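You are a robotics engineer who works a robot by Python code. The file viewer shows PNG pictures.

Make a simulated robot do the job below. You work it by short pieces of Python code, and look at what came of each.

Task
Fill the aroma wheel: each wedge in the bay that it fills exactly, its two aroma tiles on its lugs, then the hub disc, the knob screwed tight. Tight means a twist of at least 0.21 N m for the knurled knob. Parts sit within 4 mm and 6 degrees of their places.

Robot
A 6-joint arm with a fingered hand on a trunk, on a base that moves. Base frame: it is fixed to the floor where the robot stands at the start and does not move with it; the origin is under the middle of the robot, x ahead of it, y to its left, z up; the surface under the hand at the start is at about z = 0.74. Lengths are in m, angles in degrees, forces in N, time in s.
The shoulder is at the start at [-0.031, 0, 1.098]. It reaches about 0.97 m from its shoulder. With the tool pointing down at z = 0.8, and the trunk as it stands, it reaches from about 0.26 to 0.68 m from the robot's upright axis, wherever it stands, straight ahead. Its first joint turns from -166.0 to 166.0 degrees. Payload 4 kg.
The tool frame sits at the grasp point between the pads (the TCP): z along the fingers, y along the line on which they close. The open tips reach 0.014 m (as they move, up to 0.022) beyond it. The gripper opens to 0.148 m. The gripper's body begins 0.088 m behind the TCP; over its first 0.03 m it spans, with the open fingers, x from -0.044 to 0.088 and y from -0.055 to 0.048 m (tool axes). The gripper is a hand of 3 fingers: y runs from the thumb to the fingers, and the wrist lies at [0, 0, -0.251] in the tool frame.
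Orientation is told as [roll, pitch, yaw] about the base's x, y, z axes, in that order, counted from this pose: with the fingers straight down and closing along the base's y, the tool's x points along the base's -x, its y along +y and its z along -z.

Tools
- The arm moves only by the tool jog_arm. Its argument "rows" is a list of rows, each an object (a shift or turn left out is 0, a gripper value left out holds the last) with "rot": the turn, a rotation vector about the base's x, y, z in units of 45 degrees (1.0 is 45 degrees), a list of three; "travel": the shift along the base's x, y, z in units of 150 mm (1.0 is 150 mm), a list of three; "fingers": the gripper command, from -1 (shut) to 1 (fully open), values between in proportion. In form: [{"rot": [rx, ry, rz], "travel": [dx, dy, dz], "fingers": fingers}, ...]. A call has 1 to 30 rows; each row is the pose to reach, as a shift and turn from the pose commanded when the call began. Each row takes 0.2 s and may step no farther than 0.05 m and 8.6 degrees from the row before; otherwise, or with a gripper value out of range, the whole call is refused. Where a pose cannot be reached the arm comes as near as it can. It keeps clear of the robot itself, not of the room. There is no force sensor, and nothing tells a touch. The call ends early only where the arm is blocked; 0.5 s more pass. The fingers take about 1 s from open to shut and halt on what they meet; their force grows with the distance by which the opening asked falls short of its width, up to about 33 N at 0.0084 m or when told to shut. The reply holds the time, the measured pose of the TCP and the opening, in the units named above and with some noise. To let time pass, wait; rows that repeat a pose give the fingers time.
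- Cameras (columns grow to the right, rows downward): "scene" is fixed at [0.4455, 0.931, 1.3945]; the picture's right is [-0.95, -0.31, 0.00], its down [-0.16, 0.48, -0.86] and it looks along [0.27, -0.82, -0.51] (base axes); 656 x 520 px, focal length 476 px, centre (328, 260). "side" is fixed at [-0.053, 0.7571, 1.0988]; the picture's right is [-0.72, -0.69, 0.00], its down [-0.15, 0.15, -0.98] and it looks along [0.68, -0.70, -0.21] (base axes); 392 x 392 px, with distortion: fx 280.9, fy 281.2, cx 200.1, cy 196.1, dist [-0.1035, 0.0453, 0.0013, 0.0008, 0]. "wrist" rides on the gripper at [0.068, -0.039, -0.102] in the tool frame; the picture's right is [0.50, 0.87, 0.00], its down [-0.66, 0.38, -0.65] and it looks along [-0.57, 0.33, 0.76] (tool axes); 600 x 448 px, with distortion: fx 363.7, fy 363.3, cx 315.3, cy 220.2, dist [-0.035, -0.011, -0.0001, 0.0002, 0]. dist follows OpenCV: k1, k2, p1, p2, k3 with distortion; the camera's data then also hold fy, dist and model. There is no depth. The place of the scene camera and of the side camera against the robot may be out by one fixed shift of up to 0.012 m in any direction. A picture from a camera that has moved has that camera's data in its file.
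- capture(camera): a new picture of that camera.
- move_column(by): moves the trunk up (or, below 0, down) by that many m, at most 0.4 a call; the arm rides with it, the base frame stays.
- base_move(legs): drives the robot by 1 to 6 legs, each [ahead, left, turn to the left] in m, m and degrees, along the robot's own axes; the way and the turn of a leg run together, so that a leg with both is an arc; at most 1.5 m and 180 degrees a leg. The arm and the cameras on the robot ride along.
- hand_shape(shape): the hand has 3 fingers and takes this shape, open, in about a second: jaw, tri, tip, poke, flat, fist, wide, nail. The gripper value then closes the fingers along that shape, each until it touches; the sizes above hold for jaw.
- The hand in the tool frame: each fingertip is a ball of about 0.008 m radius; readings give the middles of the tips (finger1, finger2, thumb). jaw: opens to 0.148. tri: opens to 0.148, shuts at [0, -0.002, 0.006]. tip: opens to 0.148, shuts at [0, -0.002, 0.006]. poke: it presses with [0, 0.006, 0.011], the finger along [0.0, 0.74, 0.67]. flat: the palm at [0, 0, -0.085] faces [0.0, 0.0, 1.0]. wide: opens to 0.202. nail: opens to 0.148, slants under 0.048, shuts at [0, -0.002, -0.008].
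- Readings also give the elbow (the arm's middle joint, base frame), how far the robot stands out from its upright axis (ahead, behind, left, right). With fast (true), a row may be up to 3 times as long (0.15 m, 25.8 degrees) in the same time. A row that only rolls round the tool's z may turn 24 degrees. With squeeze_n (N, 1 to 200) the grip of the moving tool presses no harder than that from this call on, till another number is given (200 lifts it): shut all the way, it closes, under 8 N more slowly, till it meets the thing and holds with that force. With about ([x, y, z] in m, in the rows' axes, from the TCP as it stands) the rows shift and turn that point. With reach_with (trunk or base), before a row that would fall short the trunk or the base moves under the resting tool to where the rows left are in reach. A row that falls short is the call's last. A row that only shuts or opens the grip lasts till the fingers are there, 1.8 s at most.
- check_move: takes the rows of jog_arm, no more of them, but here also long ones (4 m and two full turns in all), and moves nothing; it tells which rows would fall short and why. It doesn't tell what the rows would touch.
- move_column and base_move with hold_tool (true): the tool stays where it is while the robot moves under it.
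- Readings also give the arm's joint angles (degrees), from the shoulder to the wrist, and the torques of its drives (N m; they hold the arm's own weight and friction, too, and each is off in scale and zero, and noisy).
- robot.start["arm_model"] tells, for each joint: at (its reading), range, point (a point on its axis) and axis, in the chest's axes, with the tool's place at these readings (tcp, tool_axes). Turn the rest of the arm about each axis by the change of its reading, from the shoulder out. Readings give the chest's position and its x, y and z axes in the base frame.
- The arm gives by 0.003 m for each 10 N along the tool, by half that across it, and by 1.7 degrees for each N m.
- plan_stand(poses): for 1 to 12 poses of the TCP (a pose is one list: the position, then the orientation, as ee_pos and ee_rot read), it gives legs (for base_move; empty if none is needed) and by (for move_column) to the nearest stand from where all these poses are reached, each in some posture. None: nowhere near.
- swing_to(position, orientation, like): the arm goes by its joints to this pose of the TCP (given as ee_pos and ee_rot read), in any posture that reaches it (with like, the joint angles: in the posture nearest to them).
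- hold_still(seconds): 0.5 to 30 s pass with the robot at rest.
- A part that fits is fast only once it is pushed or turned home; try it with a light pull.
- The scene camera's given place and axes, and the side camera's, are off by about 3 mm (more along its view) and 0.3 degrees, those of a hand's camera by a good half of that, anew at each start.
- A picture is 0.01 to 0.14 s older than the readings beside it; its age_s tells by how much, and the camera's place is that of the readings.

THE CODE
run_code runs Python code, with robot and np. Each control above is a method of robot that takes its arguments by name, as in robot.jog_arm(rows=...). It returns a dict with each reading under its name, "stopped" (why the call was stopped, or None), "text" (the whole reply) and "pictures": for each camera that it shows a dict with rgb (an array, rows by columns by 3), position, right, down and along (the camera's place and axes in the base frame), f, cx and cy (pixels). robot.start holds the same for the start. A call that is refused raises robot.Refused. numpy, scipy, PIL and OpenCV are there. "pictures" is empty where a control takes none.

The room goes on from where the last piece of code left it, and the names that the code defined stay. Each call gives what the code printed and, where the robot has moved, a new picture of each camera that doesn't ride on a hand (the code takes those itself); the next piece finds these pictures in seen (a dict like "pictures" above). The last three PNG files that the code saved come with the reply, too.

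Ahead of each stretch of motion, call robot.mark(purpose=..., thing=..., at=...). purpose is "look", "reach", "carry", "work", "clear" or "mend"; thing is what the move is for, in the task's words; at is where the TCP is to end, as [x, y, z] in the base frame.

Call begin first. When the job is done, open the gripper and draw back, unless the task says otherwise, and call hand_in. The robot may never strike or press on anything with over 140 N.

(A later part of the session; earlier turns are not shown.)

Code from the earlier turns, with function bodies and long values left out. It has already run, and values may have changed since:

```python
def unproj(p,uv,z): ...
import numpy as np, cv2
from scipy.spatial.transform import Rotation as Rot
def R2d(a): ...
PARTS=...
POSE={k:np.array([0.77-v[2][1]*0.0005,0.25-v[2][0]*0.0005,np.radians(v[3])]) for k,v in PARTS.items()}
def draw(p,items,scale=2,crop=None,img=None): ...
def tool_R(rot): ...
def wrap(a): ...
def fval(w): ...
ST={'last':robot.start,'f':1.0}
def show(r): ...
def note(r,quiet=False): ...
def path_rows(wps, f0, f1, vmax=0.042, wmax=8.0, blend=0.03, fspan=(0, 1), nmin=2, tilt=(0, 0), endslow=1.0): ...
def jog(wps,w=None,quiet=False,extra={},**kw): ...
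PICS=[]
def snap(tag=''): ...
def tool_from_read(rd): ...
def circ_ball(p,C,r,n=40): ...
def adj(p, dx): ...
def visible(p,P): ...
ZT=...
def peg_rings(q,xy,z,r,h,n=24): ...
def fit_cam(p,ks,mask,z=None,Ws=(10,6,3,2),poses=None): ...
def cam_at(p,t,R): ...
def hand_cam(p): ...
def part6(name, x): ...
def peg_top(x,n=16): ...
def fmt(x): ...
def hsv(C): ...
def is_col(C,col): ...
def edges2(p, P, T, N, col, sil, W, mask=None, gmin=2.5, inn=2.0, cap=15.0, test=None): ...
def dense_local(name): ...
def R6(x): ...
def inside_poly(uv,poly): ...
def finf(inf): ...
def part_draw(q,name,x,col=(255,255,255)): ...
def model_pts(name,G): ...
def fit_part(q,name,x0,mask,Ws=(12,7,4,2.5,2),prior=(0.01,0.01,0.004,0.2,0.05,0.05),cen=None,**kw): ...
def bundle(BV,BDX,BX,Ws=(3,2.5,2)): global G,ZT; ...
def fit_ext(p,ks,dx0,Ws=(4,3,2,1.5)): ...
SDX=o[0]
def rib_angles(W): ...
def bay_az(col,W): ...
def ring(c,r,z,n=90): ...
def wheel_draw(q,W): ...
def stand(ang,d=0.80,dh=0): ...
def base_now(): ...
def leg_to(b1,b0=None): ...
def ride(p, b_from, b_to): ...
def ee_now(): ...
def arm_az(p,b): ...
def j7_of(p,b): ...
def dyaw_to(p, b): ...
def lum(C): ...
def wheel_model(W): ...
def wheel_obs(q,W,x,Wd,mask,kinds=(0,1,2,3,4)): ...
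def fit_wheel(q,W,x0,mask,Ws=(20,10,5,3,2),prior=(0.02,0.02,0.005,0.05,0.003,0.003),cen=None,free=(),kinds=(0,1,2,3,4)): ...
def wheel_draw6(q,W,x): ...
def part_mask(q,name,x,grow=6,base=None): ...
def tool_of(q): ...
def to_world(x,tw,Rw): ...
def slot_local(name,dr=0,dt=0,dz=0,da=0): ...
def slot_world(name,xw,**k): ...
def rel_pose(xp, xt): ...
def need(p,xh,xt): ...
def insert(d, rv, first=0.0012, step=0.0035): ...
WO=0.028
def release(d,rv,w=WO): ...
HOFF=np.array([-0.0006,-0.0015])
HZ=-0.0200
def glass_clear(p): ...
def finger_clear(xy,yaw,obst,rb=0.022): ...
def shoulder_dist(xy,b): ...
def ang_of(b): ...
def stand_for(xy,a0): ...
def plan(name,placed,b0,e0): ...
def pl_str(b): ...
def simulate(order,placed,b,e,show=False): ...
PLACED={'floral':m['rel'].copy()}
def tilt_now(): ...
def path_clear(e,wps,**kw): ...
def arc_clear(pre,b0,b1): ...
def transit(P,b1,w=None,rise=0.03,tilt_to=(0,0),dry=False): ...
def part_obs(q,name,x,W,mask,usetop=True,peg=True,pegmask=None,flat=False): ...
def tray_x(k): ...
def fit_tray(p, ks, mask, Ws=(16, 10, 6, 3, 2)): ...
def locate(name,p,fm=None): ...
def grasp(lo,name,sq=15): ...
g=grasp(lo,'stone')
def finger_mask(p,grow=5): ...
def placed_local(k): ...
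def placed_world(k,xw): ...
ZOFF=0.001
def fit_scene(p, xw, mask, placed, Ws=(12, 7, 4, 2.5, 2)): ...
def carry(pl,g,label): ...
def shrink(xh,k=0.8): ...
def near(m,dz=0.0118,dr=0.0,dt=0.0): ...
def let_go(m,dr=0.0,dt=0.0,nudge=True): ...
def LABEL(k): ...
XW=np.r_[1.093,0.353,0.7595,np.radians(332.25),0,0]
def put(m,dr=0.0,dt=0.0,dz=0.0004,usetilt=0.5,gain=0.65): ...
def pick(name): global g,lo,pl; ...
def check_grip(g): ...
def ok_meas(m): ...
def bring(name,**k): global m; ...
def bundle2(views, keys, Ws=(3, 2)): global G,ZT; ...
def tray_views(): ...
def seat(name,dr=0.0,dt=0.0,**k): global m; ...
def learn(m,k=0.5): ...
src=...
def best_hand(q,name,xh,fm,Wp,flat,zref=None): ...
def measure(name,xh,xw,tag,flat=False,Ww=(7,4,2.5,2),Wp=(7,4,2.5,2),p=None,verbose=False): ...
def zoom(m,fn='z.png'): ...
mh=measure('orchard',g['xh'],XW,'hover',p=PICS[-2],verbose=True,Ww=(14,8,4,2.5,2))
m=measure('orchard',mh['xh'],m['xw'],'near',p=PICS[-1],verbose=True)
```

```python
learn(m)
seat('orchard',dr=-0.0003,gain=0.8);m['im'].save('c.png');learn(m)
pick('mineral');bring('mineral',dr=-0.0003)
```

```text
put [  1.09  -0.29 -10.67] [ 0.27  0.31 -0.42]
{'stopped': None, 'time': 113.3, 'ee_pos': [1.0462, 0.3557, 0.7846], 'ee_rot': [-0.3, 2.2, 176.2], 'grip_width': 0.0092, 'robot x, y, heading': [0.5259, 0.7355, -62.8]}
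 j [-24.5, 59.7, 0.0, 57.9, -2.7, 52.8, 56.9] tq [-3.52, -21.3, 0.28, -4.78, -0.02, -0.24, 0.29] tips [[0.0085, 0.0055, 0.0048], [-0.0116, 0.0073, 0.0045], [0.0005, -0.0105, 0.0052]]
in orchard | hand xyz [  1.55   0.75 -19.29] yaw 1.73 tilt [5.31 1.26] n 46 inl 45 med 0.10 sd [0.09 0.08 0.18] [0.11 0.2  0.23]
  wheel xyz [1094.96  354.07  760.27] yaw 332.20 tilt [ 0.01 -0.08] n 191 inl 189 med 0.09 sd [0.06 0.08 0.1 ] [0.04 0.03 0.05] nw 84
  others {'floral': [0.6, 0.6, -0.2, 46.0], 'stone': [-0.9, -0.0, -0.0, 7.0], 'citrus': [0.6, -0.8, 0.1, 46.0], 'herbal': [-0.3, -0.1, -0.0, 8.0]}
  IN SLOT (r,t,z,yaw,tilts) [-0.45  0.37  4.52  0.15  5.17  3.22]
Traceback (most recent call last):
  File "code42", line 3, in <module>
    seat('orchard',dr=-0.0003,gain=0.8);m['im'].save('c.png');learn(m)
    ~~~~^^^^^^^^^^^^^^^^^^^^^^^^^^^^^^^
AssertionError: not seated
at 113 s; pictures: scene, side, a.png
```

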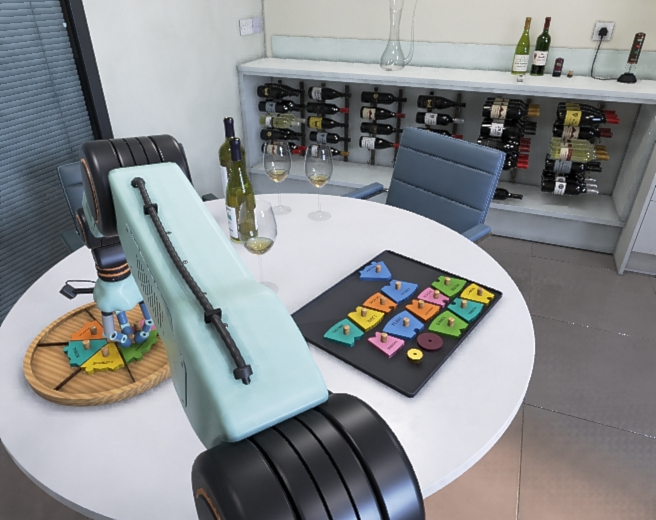

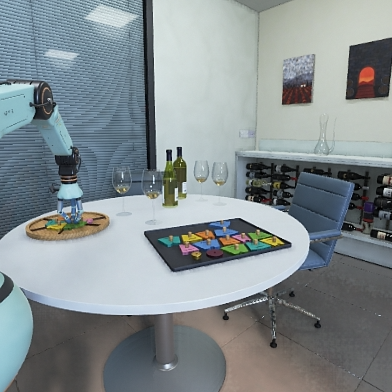

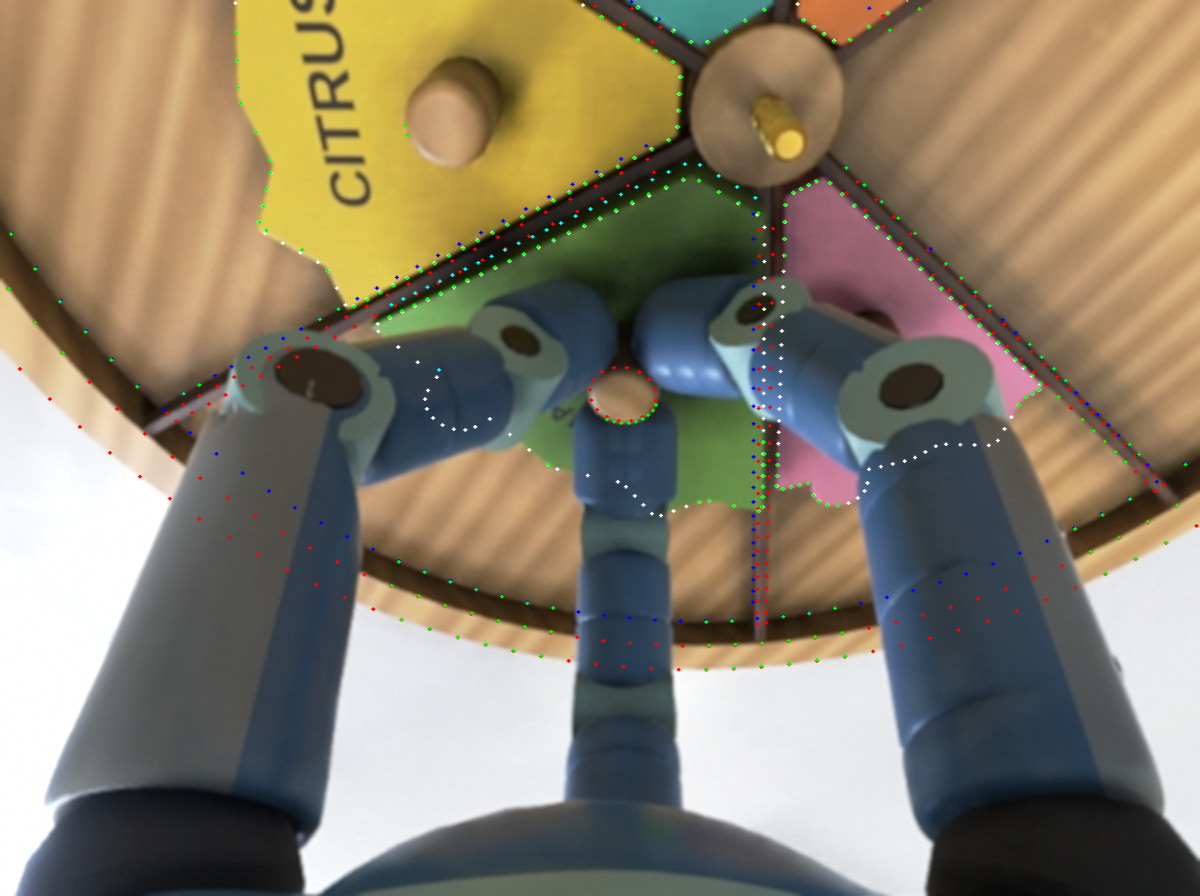

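```python
def slot_vec(m,r,t,z=0): return R6(slot_world(m['name'],m['xw']))@np.array([r,t,z])/1000
def small(m,steps,tag,flat=True):
    rows=[{'travel':list(slot_vec(m,*s[:3])/0.15),'rot':[0,0,(s[3] if len(s)>3 else 0)/45],'fingers':ST['f']} for s in steps]
    note(robot.jog_arm(rows=rows));return measure(m['name'],m['xh'],m['xw'],tag,flat=flat,Wp=(12,7,4,2.5,2))
tw,_=tool_of(m['p']);robot.mark(purpose='mend',thing='ORCHARD wedge',at=[float(tw[0]),float(tw[1]),0.78])
m=small(m,[(0.5,-0.7,2.5),(0.8,-1.1,2.5),(0.8,-1.1,1.0),(0.8,-1.1,0)],'mend orchard');m['im'].save('a.png')
```

```text
{'stopped': None, 'time': 114.4, 'ee_pos': [1.0438, 0.3554, 0.7817], 'ee_rot': [-0.4, 2.1, 176.2], 'grip_width': 0.0095, 'robot x, y, heading': [0.5259, 0.7355, -62.8]}
 j [-24.4, 59.9, 0.0, 58.0, -2.7, 52.6, 56.9] tq [-3.65, -22.89, 0.23, -6.03, 0.08, -0.17, 0.32] tips [[0.0082, 0.006, 0.0059], [-0.0116, 0.0073, 0.0045], [-0.0001, -0.0101, 0.0057]]
mend orchard | hand xyz [  2.28   0.24 -19.75] yaw 1.60 tilt [ 0.84 -2.  ] n 48 inl 48 med 0.10 sd [0.08 0.07 0.17] [0.08 0.2  0.21]
  wheel xyz [1093.25  353.87  759.03] yaw 332.28 tilt [ 0.14 -0.12] n 192 inl 184 med 0.10 sd [0.06 0.09 0.1 ] [0.05 0.03 0.05] nw 86
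  others {'floral': [0.6, 0.5, -0.2, 45.0], 'stone': [-0.9, -0.0, -0.0, 7.0], 'citrus': [0.7, -0.8, -0.0, 46.0], 'herbal': [-0.3, -0.1, -0.0, 8.0]}
  IN SLOT (r,t,z,yaw,tilts) [ 0.63 -0.58  1.92  0.05  0.52 -0.01]
at 114 s; pictures: scene, side, a.png
```

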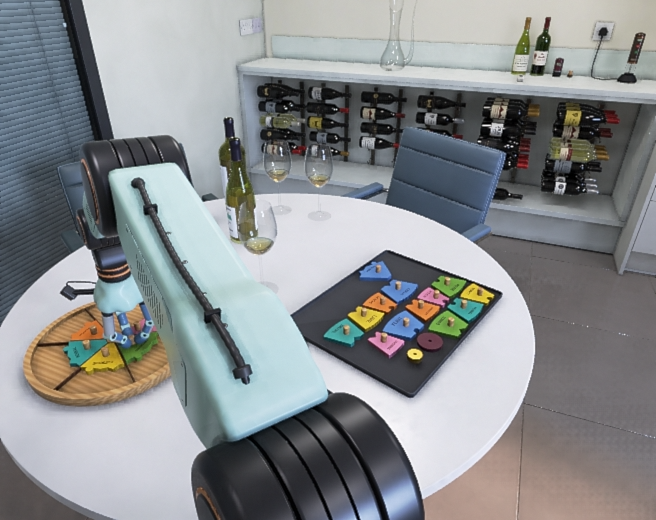

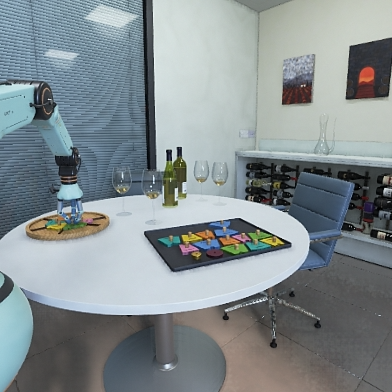

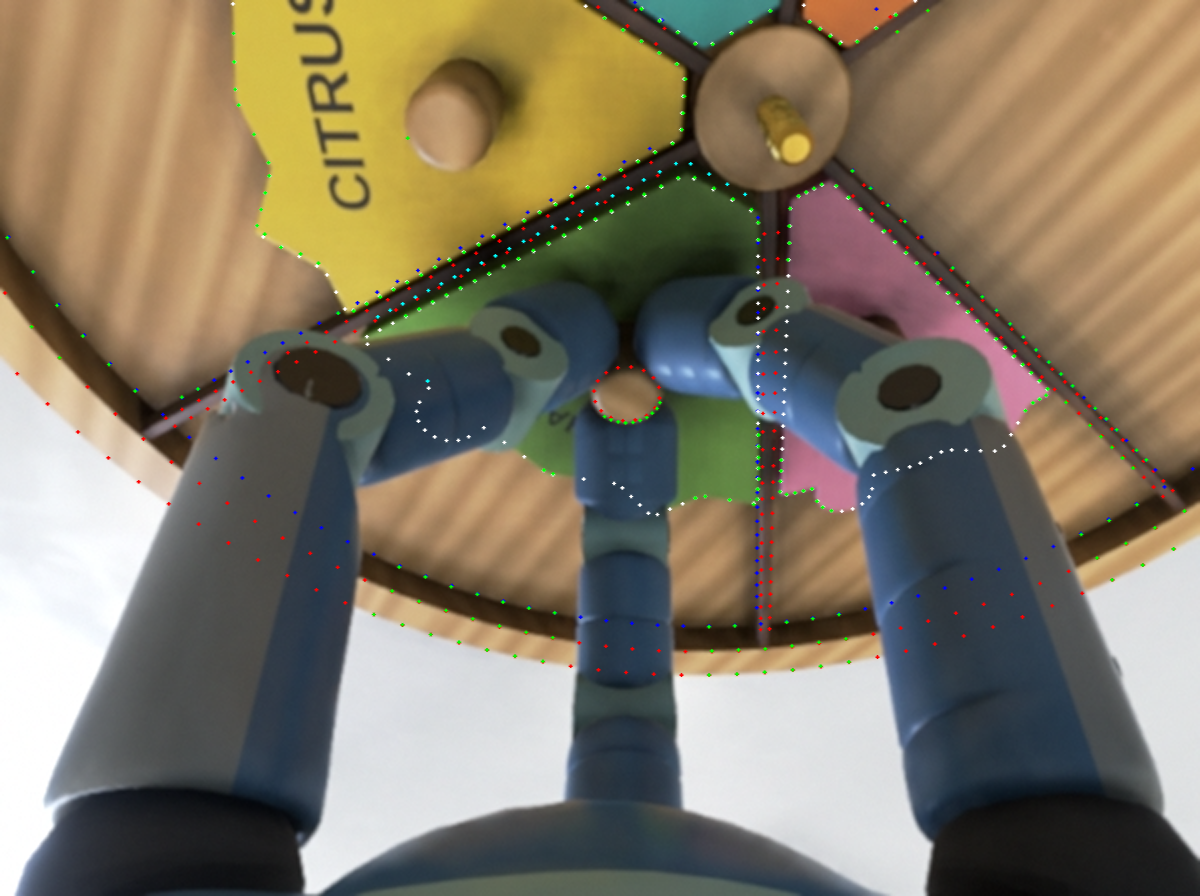

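```python
m=let_go(m,dr=-0.0001,nudge=True);m['im'].save('a.png');learn(m)
# hand pose in the wheel's frame for every picture at the wheel
HW={}
for i,p in enumerate(PICS):
    tg=p['tag'].split()
    if i<8 or p['read']['ee_pos'][0]<0.95: continue
    nm=tg[-1];order=['floral','stone','citrus','herbal','orchard'];pk=order[:order.index(nm)]
    q=hand_cam(p);mk=finger_mask(p);cv2.ellipse(mk,(310,150),(130,130),0,0,360,255,-1)
    xw,iw=fit_scene(p,XW,mk,pk,Ws=(12,6,3,2));tw,Rw=tool_of(p)
    t=R2d(XW[3]-xw[3])@(tw-xw[:3])[:2];HW[i]=np.r_[t,(tw-xw[:3])[2]]
    b=np.array(p['read']['robot x, y, heading']);az=np.radians(arm_az(p['read']['ee_pos'],b));Rz=R2d(-az)
    if tg[0]!='hover':
        dv=HW[i]-HW[i-1];de=np.array(p['read']['ee_pos'])-PICS[i-1]['read']['ee_pos']
        print(i,p['tag'],'vision',np.round(dv*1000,2),'ee',np.round(de*1000,1),'| arm axes',np.round(Rz@dv[:2]*1000,2),'az %.0f'%np.degrees(az),'age',p['age_s'],'dt %.1f'%(p['read']['time']-PICS[i-1]['read']['time']))
```

```text
let go [ 0.71 -0.61 -1.72] [ 0.  0. -0.]
{'stopped': None, 'time': 115.9, 'ee_pos': [1.0472, 0.3549, 0.781], 'ee_rot': [-0.4, 2.1, 176.2], 'grip_width': 0.0276, 'robot x, y, heading': [0.5259, 0.7355, -62.8]}
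 j [-24.4, 60.1, 0.0, 57.7, -2.6, 52.7, 56.9] tq [-3.69, -23.3, 0.39, -5.9, -0.06, -0.06, 0.31] tips [[0.0183, 0.0113, 0.0064], [-0.0188, 0.011, 0.0056], [0.0009, -0.0215, 0.0055]]
released orchard | hand xyz [  2.27   0.17 -20.89] yaw 1.22 tilt [ 0.45 -2.03] n 41 inl 41 med 0.10 sd [0.12 0.09 0.21] [0.11 0.17 0.22]
  wheel xyz [1092.21  352.59  759.54] yaw 332.23 tilt [ 0.04 -0.07] n 162 inl 160 med 0.10 sd [0.07 0.09 0.12] [0.06 0.04 0.06] nw 71
  others {'floral': [0.6, 0.6, -0.3, 41.0], 'stone': [-0.8, -0.0, 0.0, 8.0], 'citrus': [0.7, -0.8, -0.0, 34.0], 'herbal': [-0.3, -0.3, -0.0, 8.0]}
  IN SLOT (r,t,z,yaw,tilts) [ 0.21 -0.2  -0.87 -0.29  0.14 -0.  ]
9 near floral vision [ 15.05  -8.71 -56.94] ee [ 14.   -8.  -56.6] | arm axes [15.26  8.34] az -59 age 0.131 dt 1.5
10 in floral vision [ -2.03   0.41 -10.02] ee [ -2.1  -0.7 -11.2] | arm axes [-1.4  -1.53] az -59 age 0.124 dt 1.5
11 released floral vision [ 0.81  0.1  -1.  ] ee [ 0.7  0.5 -1.1] | arm axes [0.33 0.74] az -59 age 0.114 dt 1.9
15 near stone vision [  1.25   4.   -44.55] ee [  1.2   3.9 -46. ] | arm axes [-1.97  3.7 ] az -45 age 0.116 dt 0.9
16 in stone vision [ -1.72  -0.94 -12.16] ee [ -0.6  -0.6 -10.9] | arm axes [-0.53 -1.89] az -45 age 0.109 dt 1.4
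17 released stone vision [-0.16 -0.57  0.19] ee [-0.1 -0.4  0.1] | arm axes [ 0.29 -0.52] az -45 age 0.12 dt 1.1
21 near citrus vision [ -2.09  -4.71 -41.61] ee [ -2.3  -6.7 -43. ] | arm axes [ 0.81 -5.09] az -33 age 0.125 dt 0.9
22 in citrus vision [  0.93  -0.14 -10.72] ee [  0.5   1.  -10.1] | arm axes [0.86 0.39] az -33 age 0.135 dt 1.4
23 released citrus vision [ 0.37  0.12 -0.4 ] ee [ 0.1 -0.1  0.4] | arm axes [0.24 0.3 ] az -33 age 0.113 dt 1.1
27 near herbal vision [ -5.71  -7.43 -41.22] ee [ -8.3  -7.9 -41.2] | arm axes [ 0.05 -9.37] az -38 age 0.134 dt 0.9
28 in herbal vision [  0.1   -0.89 -11.78] ee [  1.3  -0.8 -11.8] | arm axes [ 0.63 -0.64] az -38 age 0.127 dt 1.4
29 released herbal vision [ 0.   -0.2  -0.52] ee [ 0.  -0.1 -0.1] | arm axes [ 0.13 -0.16] az -38 age 0.121 dt 1.2
33 near orchard vision [ -1.98  -5.99 -43.28] ee [ -3.4  -6.5 -44.4] | arm axes [ 2.12 -5.94] az -38 age 0.107 dt 1.1
34 in orchard vision [ 0.83  0.25 -7.28] ee [ 2.2  1.1 -6.3] | arm axes [0.5 0.7] az -38 age 0.133 dt 1.5
35 mend orchard vision [-0.34  0.3  -2.2 ] ee [-2.4 -0.3 -2.9] | arm axes [-0.45  0.03] az -38 age 0.111 dt 1.1
36 released orchard vision [ 0.35 -0.4  -1.6 ] ee [ 3.4 -0.5 -0.7] | arm axes [ 0.52 -0.1 ] az -38 age 0.137 dt 1.5
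at 116 s; pictures: scene, side, a.png
```

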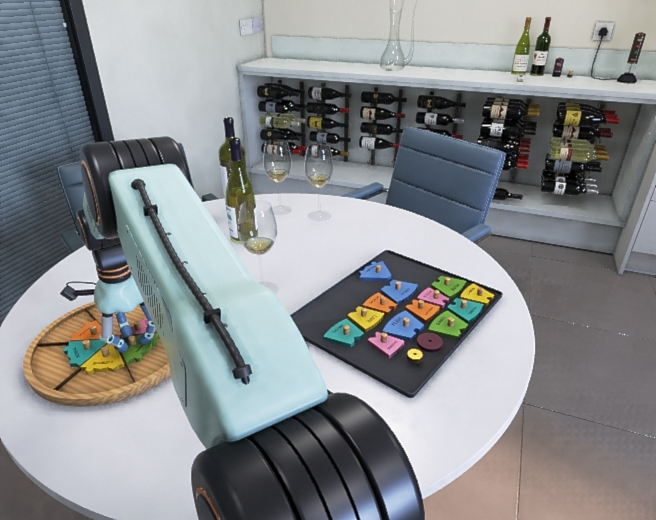

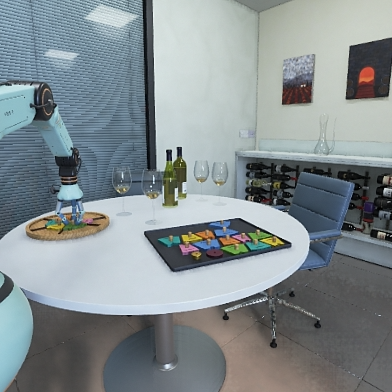

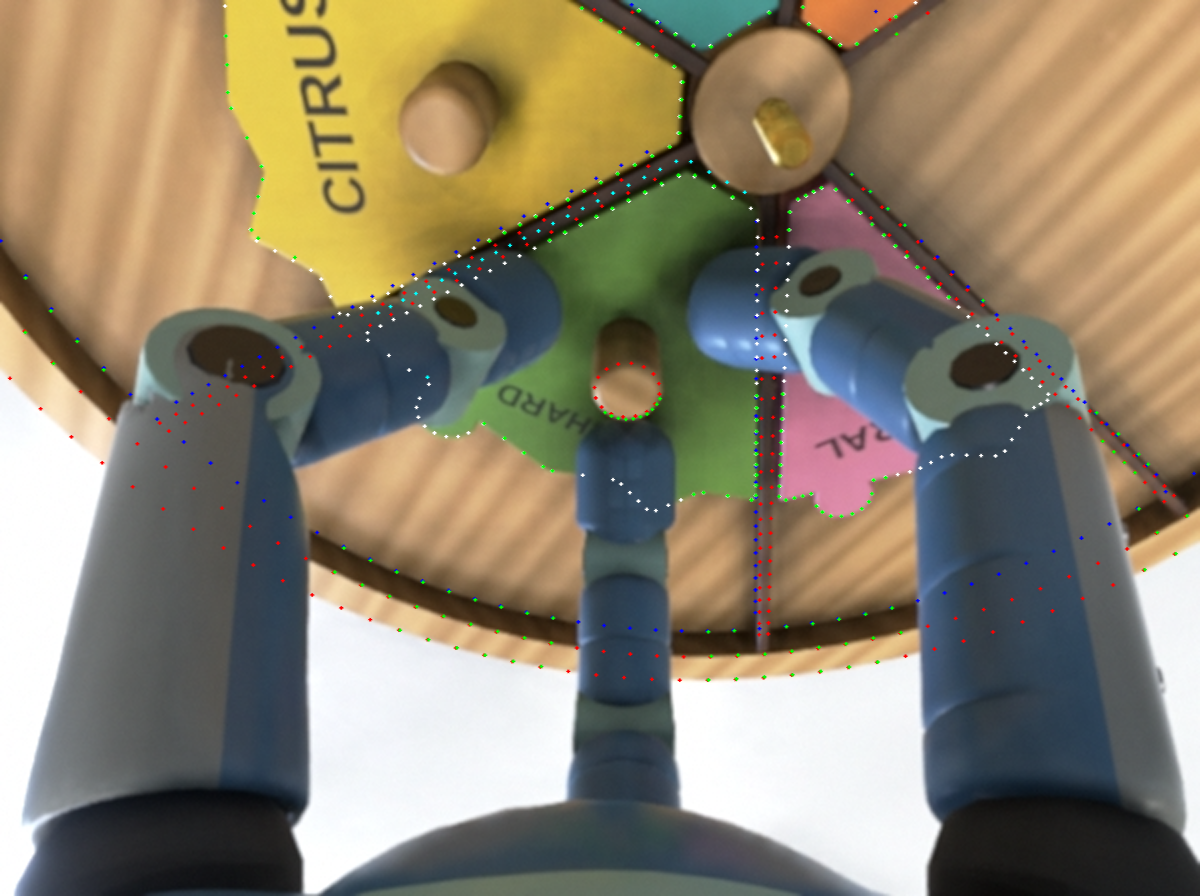

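```python
src=r'''
TRK=[]
def hand_in_wheel(m):
    tw,Rw=tool_of(m['p']);xw=m['xw'];return np.r_[R2d(XW[3]-xw[3])@(tw-xw[:3])[:2],(tw-xw[:3])[2]]
def track(m0,m1,d,tag):
    b=base_now();az=np.radians(arm_az(ee_now(),b));e=hand_in_wheel(m1)-hand_in_wheel(m0)-d
    a=np.r_[R2d(-az)@np.array(d[:2]),R2d(-az)@e[:2],e[2]]*1000;TRK.append((tag,m1['name'],a));m1['err']=e
    print('  track',tag,'cmd(rad,tan)',np.round(a[:2],2),'err',np.round(a[2:],2))
def near(m,dz=0.0120,dr=0.0,dt=0.0,da=0.0):
    name=m['name'];d,rv,xp=need(m['p'],shrink(m['xh']),slot_world(name,m['xw'],dz=ZOFF+dz,dr=dr,dt=dt,da=da));print('near',np.round(d*1000,1),np.round(rv,2))
    rows=[{'travel':[d[0]*a/0.15,d[1]*a/0.15,d[2]*b/0.15],'rot':list(rv*a/45),'fingers':ST['f']} for a,b in ((0.25,0.16),(0.65,0.48),(0.92,0.76),(1,0.92),(1,0.985),(1,1))]
    note(robot.jog_arm(rows=rows));m1=measure(name,m['xh'],m['xw'],'near '+name);track(m,m1,d,'near');return m1
def put(m,dr=0.0,dt=0.0,da=0.0,dz=0.0003,usetilt=0.5,keep=0.5):
    # keep: the share of the arm's last tracking error that is taken to stay
    name=m['name'];xt=slot_world(name,m['xw'],dz=ZOFF+dz,dr=dr,dt=dt,da=da)
    d,rv,xp=need(m['p'],m['xh'],xt);rv=np.r_[rv[:2]*usetilt*(np.linalg.norm(rv[:2])>0.8),0.8*rv[2]*(abs(rv[2])>0.15)]
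    tw,Rw=tool_of(m['p']);e=xt[:3]-xp[:3];e[:2]+=(1-keep)*np.clip(m.get('err',np.zeros(3))[:2],-0.001,0.001)
    d=xp[:3]+e+Rot.from_rotvec(rv,degrees=True).apply(tw-xp[:3])-tw;print('put',np.round(d*1000,2),np.round(rv,2))
    note(robot.jog_arm(rows=insert(d,rv)));m1=measure(name,m['xh'],m['xw'],'in '+name,flat=True,Wp=(12,7,4,2.5,2));track(m,m1,d,'put');return m1
'''
open('mot.py','a').write(src); exec(src)
pick('mineral');bring('mineral',dr=0.0003)
```

```text
mineral  T 156 W 104 yaw -144->172 j7 14->49 turns 1 9 fingers 12.4 glass 108
transit d [-0.441 -0.257  0.049] turn 1 j7 12 bow 0.03 glass 0.083 arc [0.148 0.77 ]
base [0.1844, 0.3707, -24.1] for [  0.174   0.363 -24.   ] [] None
{'stopped': None, 'time': 124.0, 'ee_pos': [0.6443, -0.0772, 0.8295], 'ee_rot': [-0.3, -0.3, -144.2], 'grip_width': 0.0283, 'robot x, y, heading': [0.1844, 0.3707, -24.1]}
 j [19.5, 57.0, 0.0, 54.8, 3.2, 60.3, 9.4] tq [-0.7, -23.08, 0.17, -6.28, -0.08, 0.01, 0.27] tips [[0.0183, 0.0113, 0.0064], [-0.0188, 0.011, 0.0056], [0.0009, -0.0215, 0.0055]]
camera off [-0.1  0.6  0.1 -3.7  2.   0.5] med 0.08 n 194
found mineral xyz [635.48 -82.95 751.4 ] yaw -21.58 tilt [-0. -0.] n 66 inl 66 med 0.08 sd [0.05 0.08 0.16] [0.08 0.05 0.06] | off [0. 0. 0.] | move [ -9.2  -5.6 -58.3]
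{'stopped': None, 'time': 126.6, 'ee_pos': [0.6349, -0.0843, 0.7708], 'ee_rot': [0.3, 0.0, -144.2], 'grip_width': 0.0, 'robot x, y, heading': [0.1843, 0.3707, -24.1]}
 j [20.3, 61.5, 0.0, 55.5, 3.8, 54.5, 8.0] tq [-0.29, -23.35, 0.11, -5.78, -0.06, -0.01, 0.31] tips [[0.0053, 0.0027, 0.0063], [-0.0052, 0.0034, 0.0069], [0.0005, -0.0054, 0.006]]
held xyz [ -0.73  -1.64 -20.02] yaw 122.72 tilt [-0.  0.] n 1 inl 1 med 0.00 sd [8.01 7.73 2.91] [10.4   0.57  0.57]
Traceback (most recent call last):
  File "code45", line 23, in <module>
    pick('mineral');bring('mineral',dr=0.0003)
    ~~~~^^^^^^^^^^^
AssertionError: grip
at 127 s; pictures: scene, side, a.png
```

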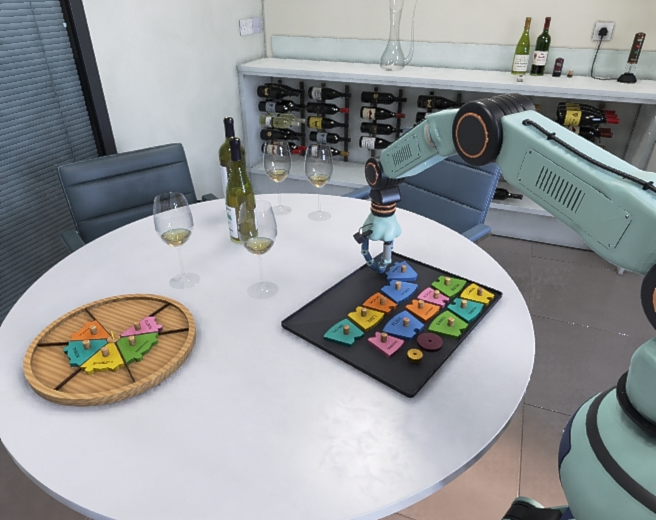

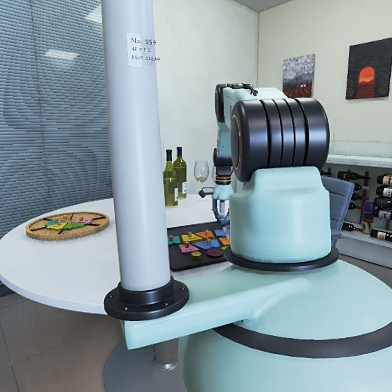

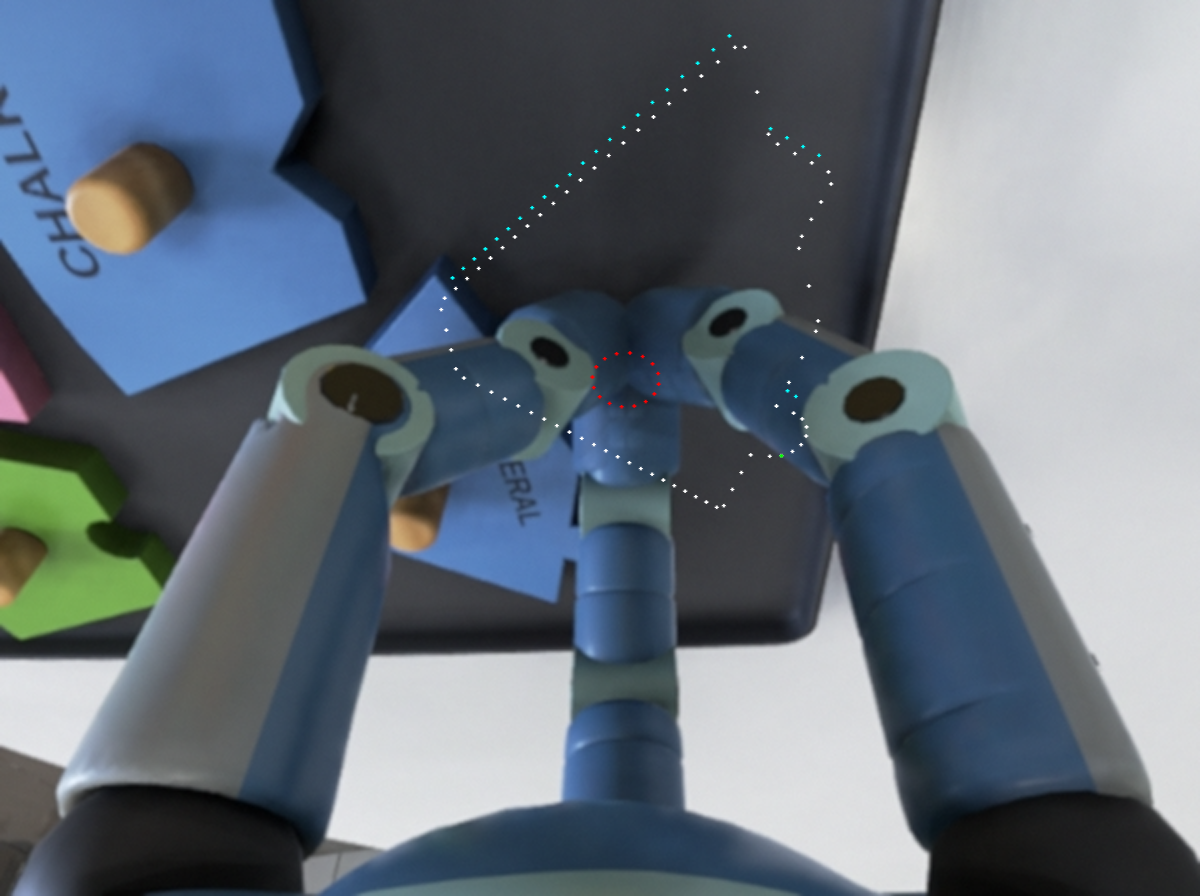

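```python
p=PICS[-1];fm=finger_mask(p,8);ks=[k for k in PARTS if k not in PLACED and k!='mineral']
dx,med,n=fit_tray(p,ks,fm);q=adj(p,dx);print(np.round(dx*1000,1),med,n)
S1=adj(seen['scene'],SDX)
pg=unproj(q,[206,264],ZT+0.016);c1=unproj(q,[219,137],ZT);c2=unproj(q,[278,301],ZT);print(pg,c1,c2)
mid=(c1+c2)/2;az=np.arctan2(*(mid-pg)[1::-1]);print(np.degrees(az))
x,inf=fit_part(q,'mineral',[pg[0],pg[1],ZT,az,0,0],fm,Ws=(8,5,3,2),prior=(0.005,0.005,0.0003,0.1,0.001,0.001),flat=True,pegmask=fm);print(fmt(x),finf(inf))
it=part_draw(q,'mineral',x)
for k in ks: it+=part_draw(q,k,tray_x(k))[:1]
draw(q,it,2).save('a.png')
it=part_draw(S1,'mineral',x)[:1]
for k in ks: it+=part_draw(S1,k,tray_x(k))[:1]
draw(S1,it,7,(310,240,510,375)).save('b.png')
xm=x
```

```text
[ 1.2 -1.3 -0.4 -0.5 -0.2 -0.3] 0.05176982794890628 77
[ 0.57505471 -0.10183233  0.76736398] [ 0.60737575 -0.05847743  0.75136398] [ 0.57993843 -0.15686727  0.75136398]
-17.42914065205674
xyz [ 573.48 -102.22  751.32] yaw -15.15 tilt [ 0.01 -0.  ] n 25 inl 25 med 0.07 sd [0.18 0.15 0.18] [0.13 0.06 0.06]
at 127 s; pictures: a.png, b.png
```

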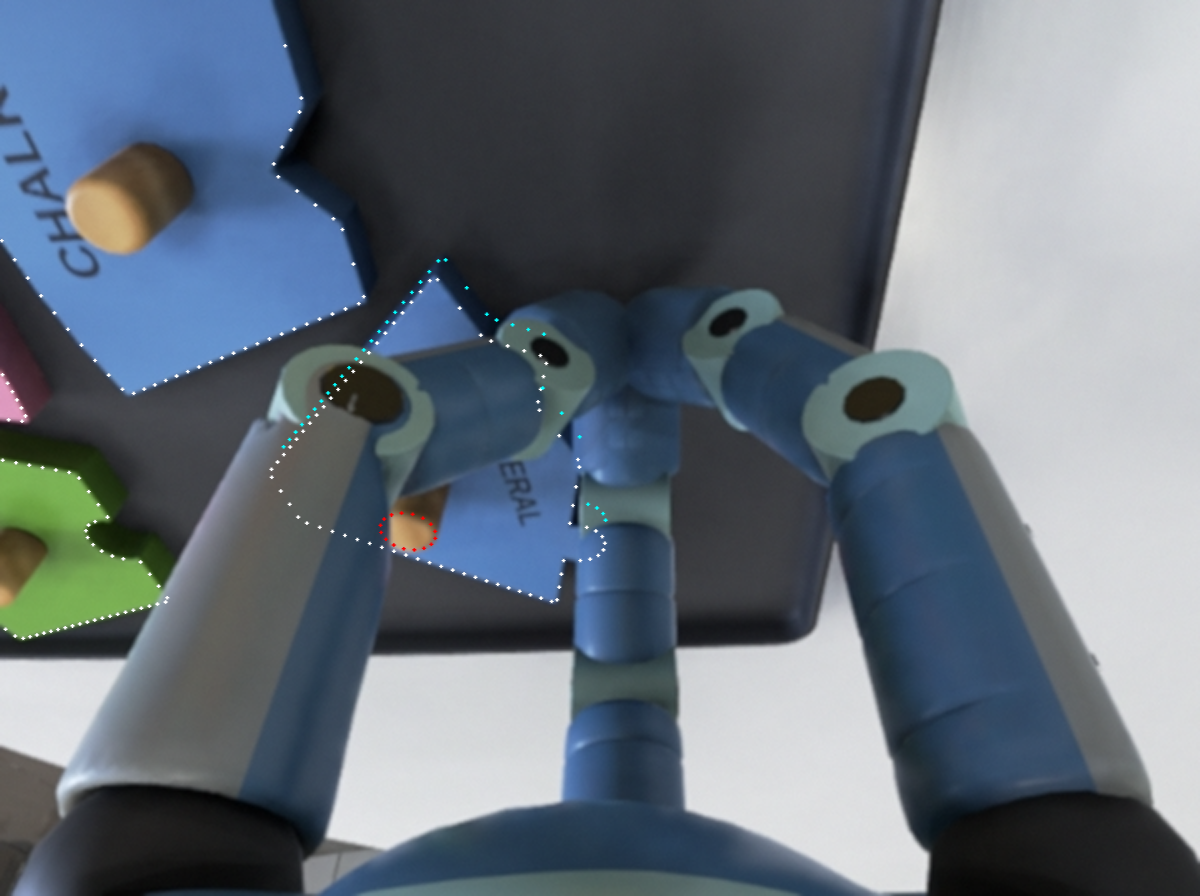

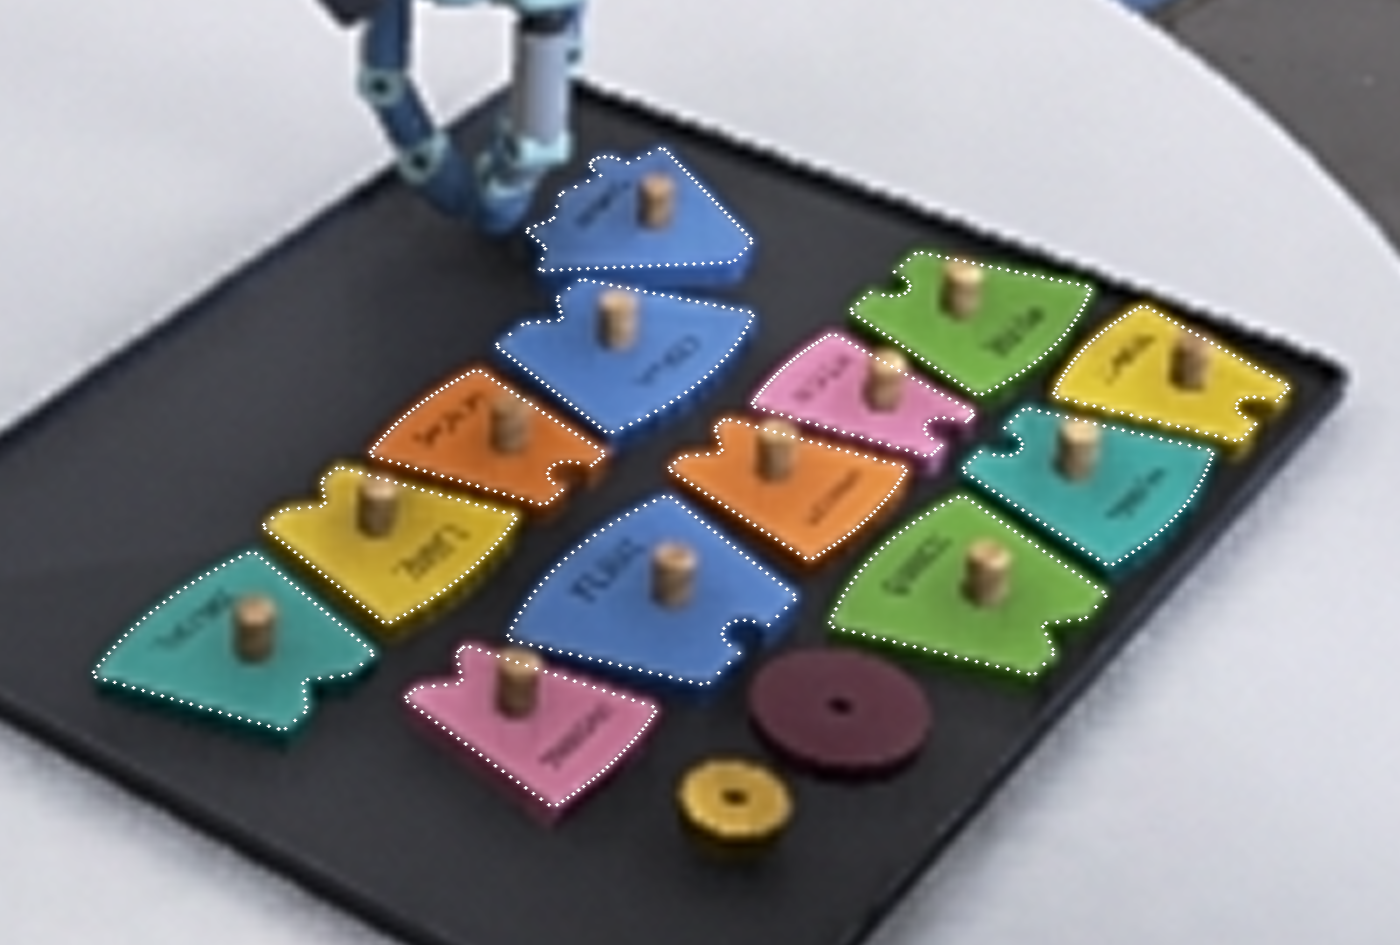

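```python
src=r'''
def grasp(lo,name,sq=6):
    d=lo['d'];tl=-tilt_now()
    rows=path_rows([[d[0]*0.9,d[1]*0.9,d[2]*0.55,0],[*d,0]],ST['f'],ST['f'],vmax=0.025,endslow=1.5,tilt=tl)
    rows.append(dict(rows[-1]));rows.append(dict(rows[-1],fingers=-1.0));rows.append(dict(rows[-1]))
    r=note(robot.jog_arm(rows=rows,squeeze_n=sq));ST['f']=-1.0
    return look_held(name,np.r_[HOFF,HZ,lo['xh'][3],0,0])
def look_held(name,x0):
    p=snap('grasp '+name);q=hand_cam(p)
    xh,inf=fit_part(q,name,x0,finger_mask(p),Ws=(14,8,4,2.5,2),prior=(0.01,0.01,0.003,0.2,0.01,0.01),flat=True)
    print('held',fmt(xh),finf(inf))
    return dict(p=p,xh=xh,inf=inf,im=draw(q,part_draw(q,name,xh)+[(inf['E'],(0,255,0))],2))
'''
open('mot.py','a').write(src); exec(src)
dyaw=np.degrees(xm[3]-POSE['mineral'][2]);old=POSE['mineral'].copy();POSE['mineral']=np.r_[xm[:2],xm[3]]
robot.mark(purpose='mend',thing='MINERAL wedge',at=[float(xm[0]),float(xm[1]),0.771])
d=xm[:2]-old[:2]
r=jog([[0,0,0.035,0],[d[0],d[1],0.045,dyaw]],WO,vmax=0.03,blend=0.025,fspan=(0.15,0.7))
lo=locate('mineral',snap('rehover mineral'));lo['im'].save('b.png');i=lo['inf']
assert i['inl']>=25 and i['med']<0.25 and np.linalg.norm(lo['d'][:2])<0.008 and abs(lo['d'][2]+0.045)<0.004
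g=grasp(lo,'mineral');g['im'].save('a.png')
```

```text
{'stopped': None, 'time': 128.3, 'ee_pos': [0.5736, -0.1036, 0.8157], 'ee_rot': [0.1, 0.0, -138.0], 'grip_width': 0.0287, 'robot x, y, heading': [0.1844, 0.3707, -24.1]}
 j [25.5, 52.6, 0.0, 67.3, 4.8, 52.0, -4.1] tq [0.01, -21.75, 0.45, -5.81, -0.17, 0.07, 0.3] tips [[0.019, 0.0111, 0.0064], [-0.0196, 0.0109, 0.0066], [0.0007, -0.022, 0.0054]]
camera off [-0.2  0.3  0.4 -5.1  1.3  0.9] med 0.10 n 174
found mineral xyz [ 573.5  -102.02  751.52] yaw -15.28 tilt [0. 0.] n 65 inl 64 med 0.06 sd [0.04 0.08 0.14] [0.08 0.05 0.06] | off [0.  0.2 0.2] | move [ -0.5  -0.1 -44.7]
{'stopped': None, 'time': 130.7, 'ee_pos': [0.5739, -0.1022, 0.7716], 'ee_rot': [0.0, 0.0, -138.0], 'grip_width': 0.0109, 'robot x, y, heading': [0.1843, 0.3707, -24.1]}
 j [25.3, 57.1, 0.0, 66.1, 5.0, 48.7, -4.1] tq [-0.12, -22.58, 0.01, -5.56, -0.08, 0.01, 0.33] tips [[0.0097, 0.0063, 0.0049], [-0.0094, 0.0058, 0.005], [-0.0007, -0.0125, 0.0053]]
held xyz [ -0.17  -2.1  -20.06] yaw 122.02 tilt [-0.29 -0.14] n 56 inl 54 med 0.13 sd [0.07 0.07 0.15] [0.07 0.15 0.18]
at 131 s; pictures: scene, side, b.png, a.png
```

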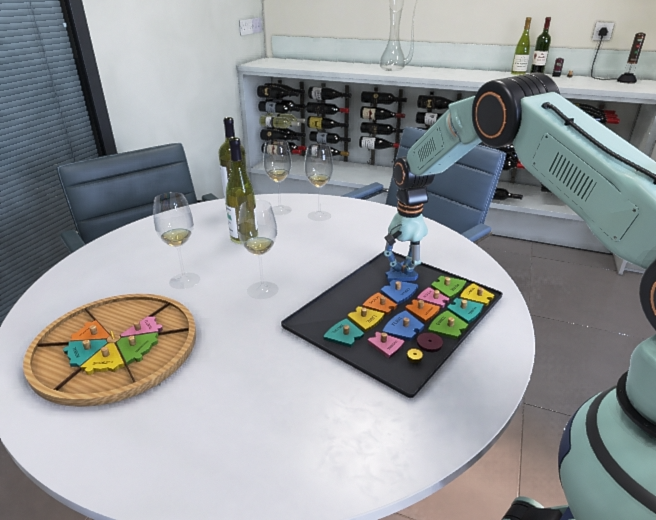

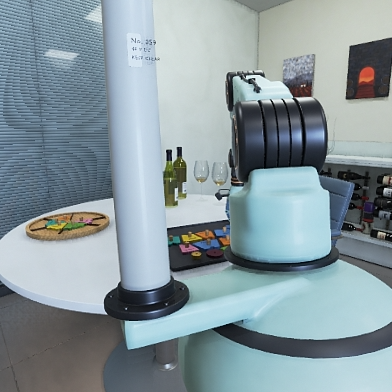

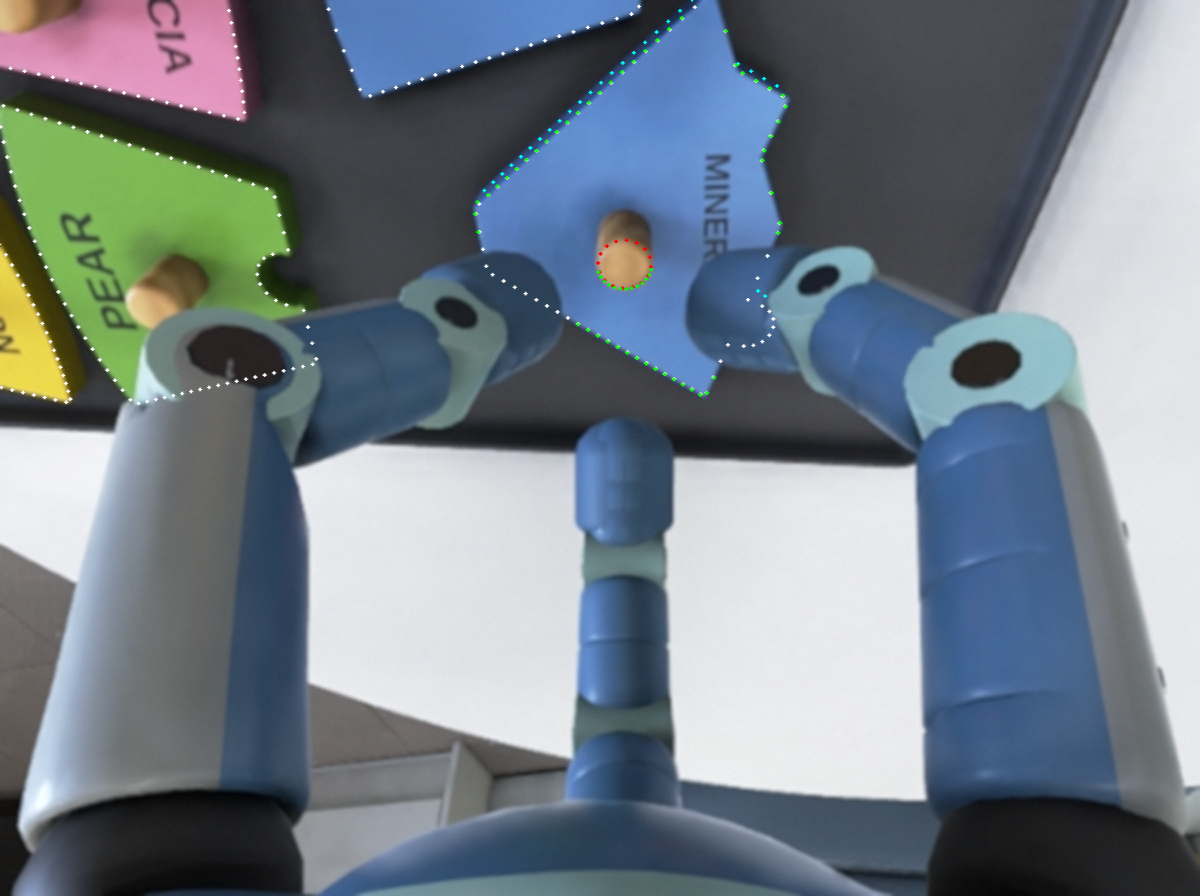

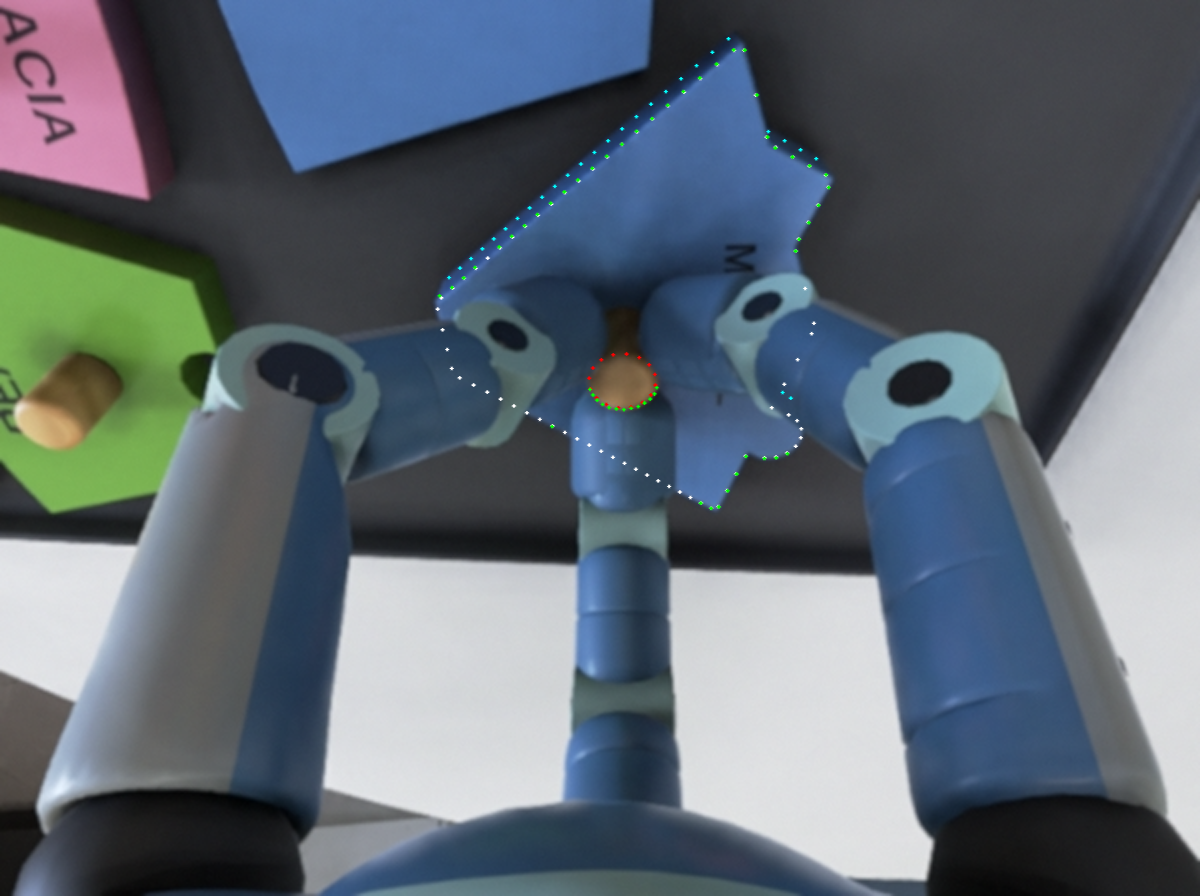

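```python
s_=open('mot.py').read();i0=s_.index('def transit(');i1=s_.index('def locate(',i0)
t_=s_[i0:i1].replace("r=note(robot.jog_arm(rows=rows),True);ST['f']=f1","r=note(robot.jog_arm(rows=rows,**({'squeeze_n':12} if f1==-1 else {})),True);ST['f']=f1")
open('mot.py','a').write(t_);exec(t_)
check_grip(g);bring('mineral',dr=0.0003)
```

```text
transit d [0.255 0.502 0.063] turn 3 j7 42 bow 0.00 glass 0.092 arc [0.105 0.763]
base [0.6932, 0.7947, -76.9] for [  0.697   0.799 -76.5  ] ['cut short: leg 1'] None
{'stopped': None, 'time': 140.8, 'ee_pos': [1.098, 0.2924, 0.8337], 'ee_rot': [-0.2, 0.2, 172.1], 'grip_width': 0.011, 'robot x, y, heading': [0.6932, 0.7947, -76.9]}
 j [-25.3, 56.5, 0.0, 55.7, -4.0, 59.9, 47.8] tq [-3.51, -23.54, 0.19, -6.04, -0.04, -0.12, 0.3] tips [[0.0097, 0.0063, 0.0049], [-0.0094, 0.0058, 0.005], [-0.0009, -0.0118, 0.0053]]
hover mineral | hand xyz [ -0.05  -1.33 -20.14] yaw 123.05 tilt [-0.48 -0.37] n 43 inl 39 med 0.15 sd [0.11 0.1  0.19] [0.08 0.15 0.21]
  wheel xyz [1092.63  353.44  760.42] yaw 332.22 tilt [-0.09 -0.15] n 241 inl 239 med 0.07 sd [0.1  0.09 0.1 ] [0.05 0.05 0.05] nw 74
  others {'floral': [0.7, 0.6, -0.2, 16.0], 'stone': [-0.6, -0.2, 0.1, 17.0], 'citrus': [0.6, -0.7, 0.0, 72.0], 'herbal': [-0.3, -0.3, -0.0, 26.0], 'orchard': [0.2, -0.3, 0.0, 36.0]}
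  IN SLOT (r,t,z,yaw,tilts) [  7.16 -20.92  53.55   0.31   0.08   0.81]
near [ 16.2  15.1 -41.5] [-0.66 -0.2  -0.31]
{'stopped': None, 'time': 142.2, 'ee_pos': [1.1159, 0.3074, 0.7923], 'ee_rot': [0.1, 0.4, 172.0], 'grip_width': 0.011, 'robot x, y, heading': [0.6933, 0.7947, -76.9]}
 j [-27.1, 59.8, 0.0, 56.3, -4.7, 55.6, 50.2] tq [-3.42, -23.81, 0.58, -6.3, -0.05, -0.08, 0.3] tips [[0.0097, 0.0063, 0.0049], [-0.0094, 0.0058, 0.005], [-0.0009, -0.0118, 0.0053]]
near mineral | hand xyz [  0.05  -1.28 -20.19] yaw 123.16 tilt [-0.64 -0.62] n 56 inl 53 med 0.21 sd [0.08 0.07 0.17] [0.08 0.18 0.24]
  wheel xyz [1092.77  354.45  760.06] yaw 332.28 tilt [-0.  -0.1] n 267 inl 264 med 0.10 sd [0.08 0.09 0.09] [0.04 0.05 0.04] nw 107
  others {'floral': [0.5, 0.7, -0.2, 28.0], 'stone': [-0.6, -0.2, 0.1, 37.0], 'citrus': [0.7, -0.5, 0.0, 27.0], 'herbal': [-0.4, -0.0, 0.1, 45.0], 'orchard': [-0.1, -0.5, 0.2, 23.0]}
  IN SLOT (r,t,z,yaw,tilts) [ 0.37  0.97 13.04  0.47 -0.07  0.55]
  track near cmd(rad,tan) [-1.53 22.1 ] err [0.45 0.98 1.  ]
at 142 s; pictures: scene, side, b.png
```

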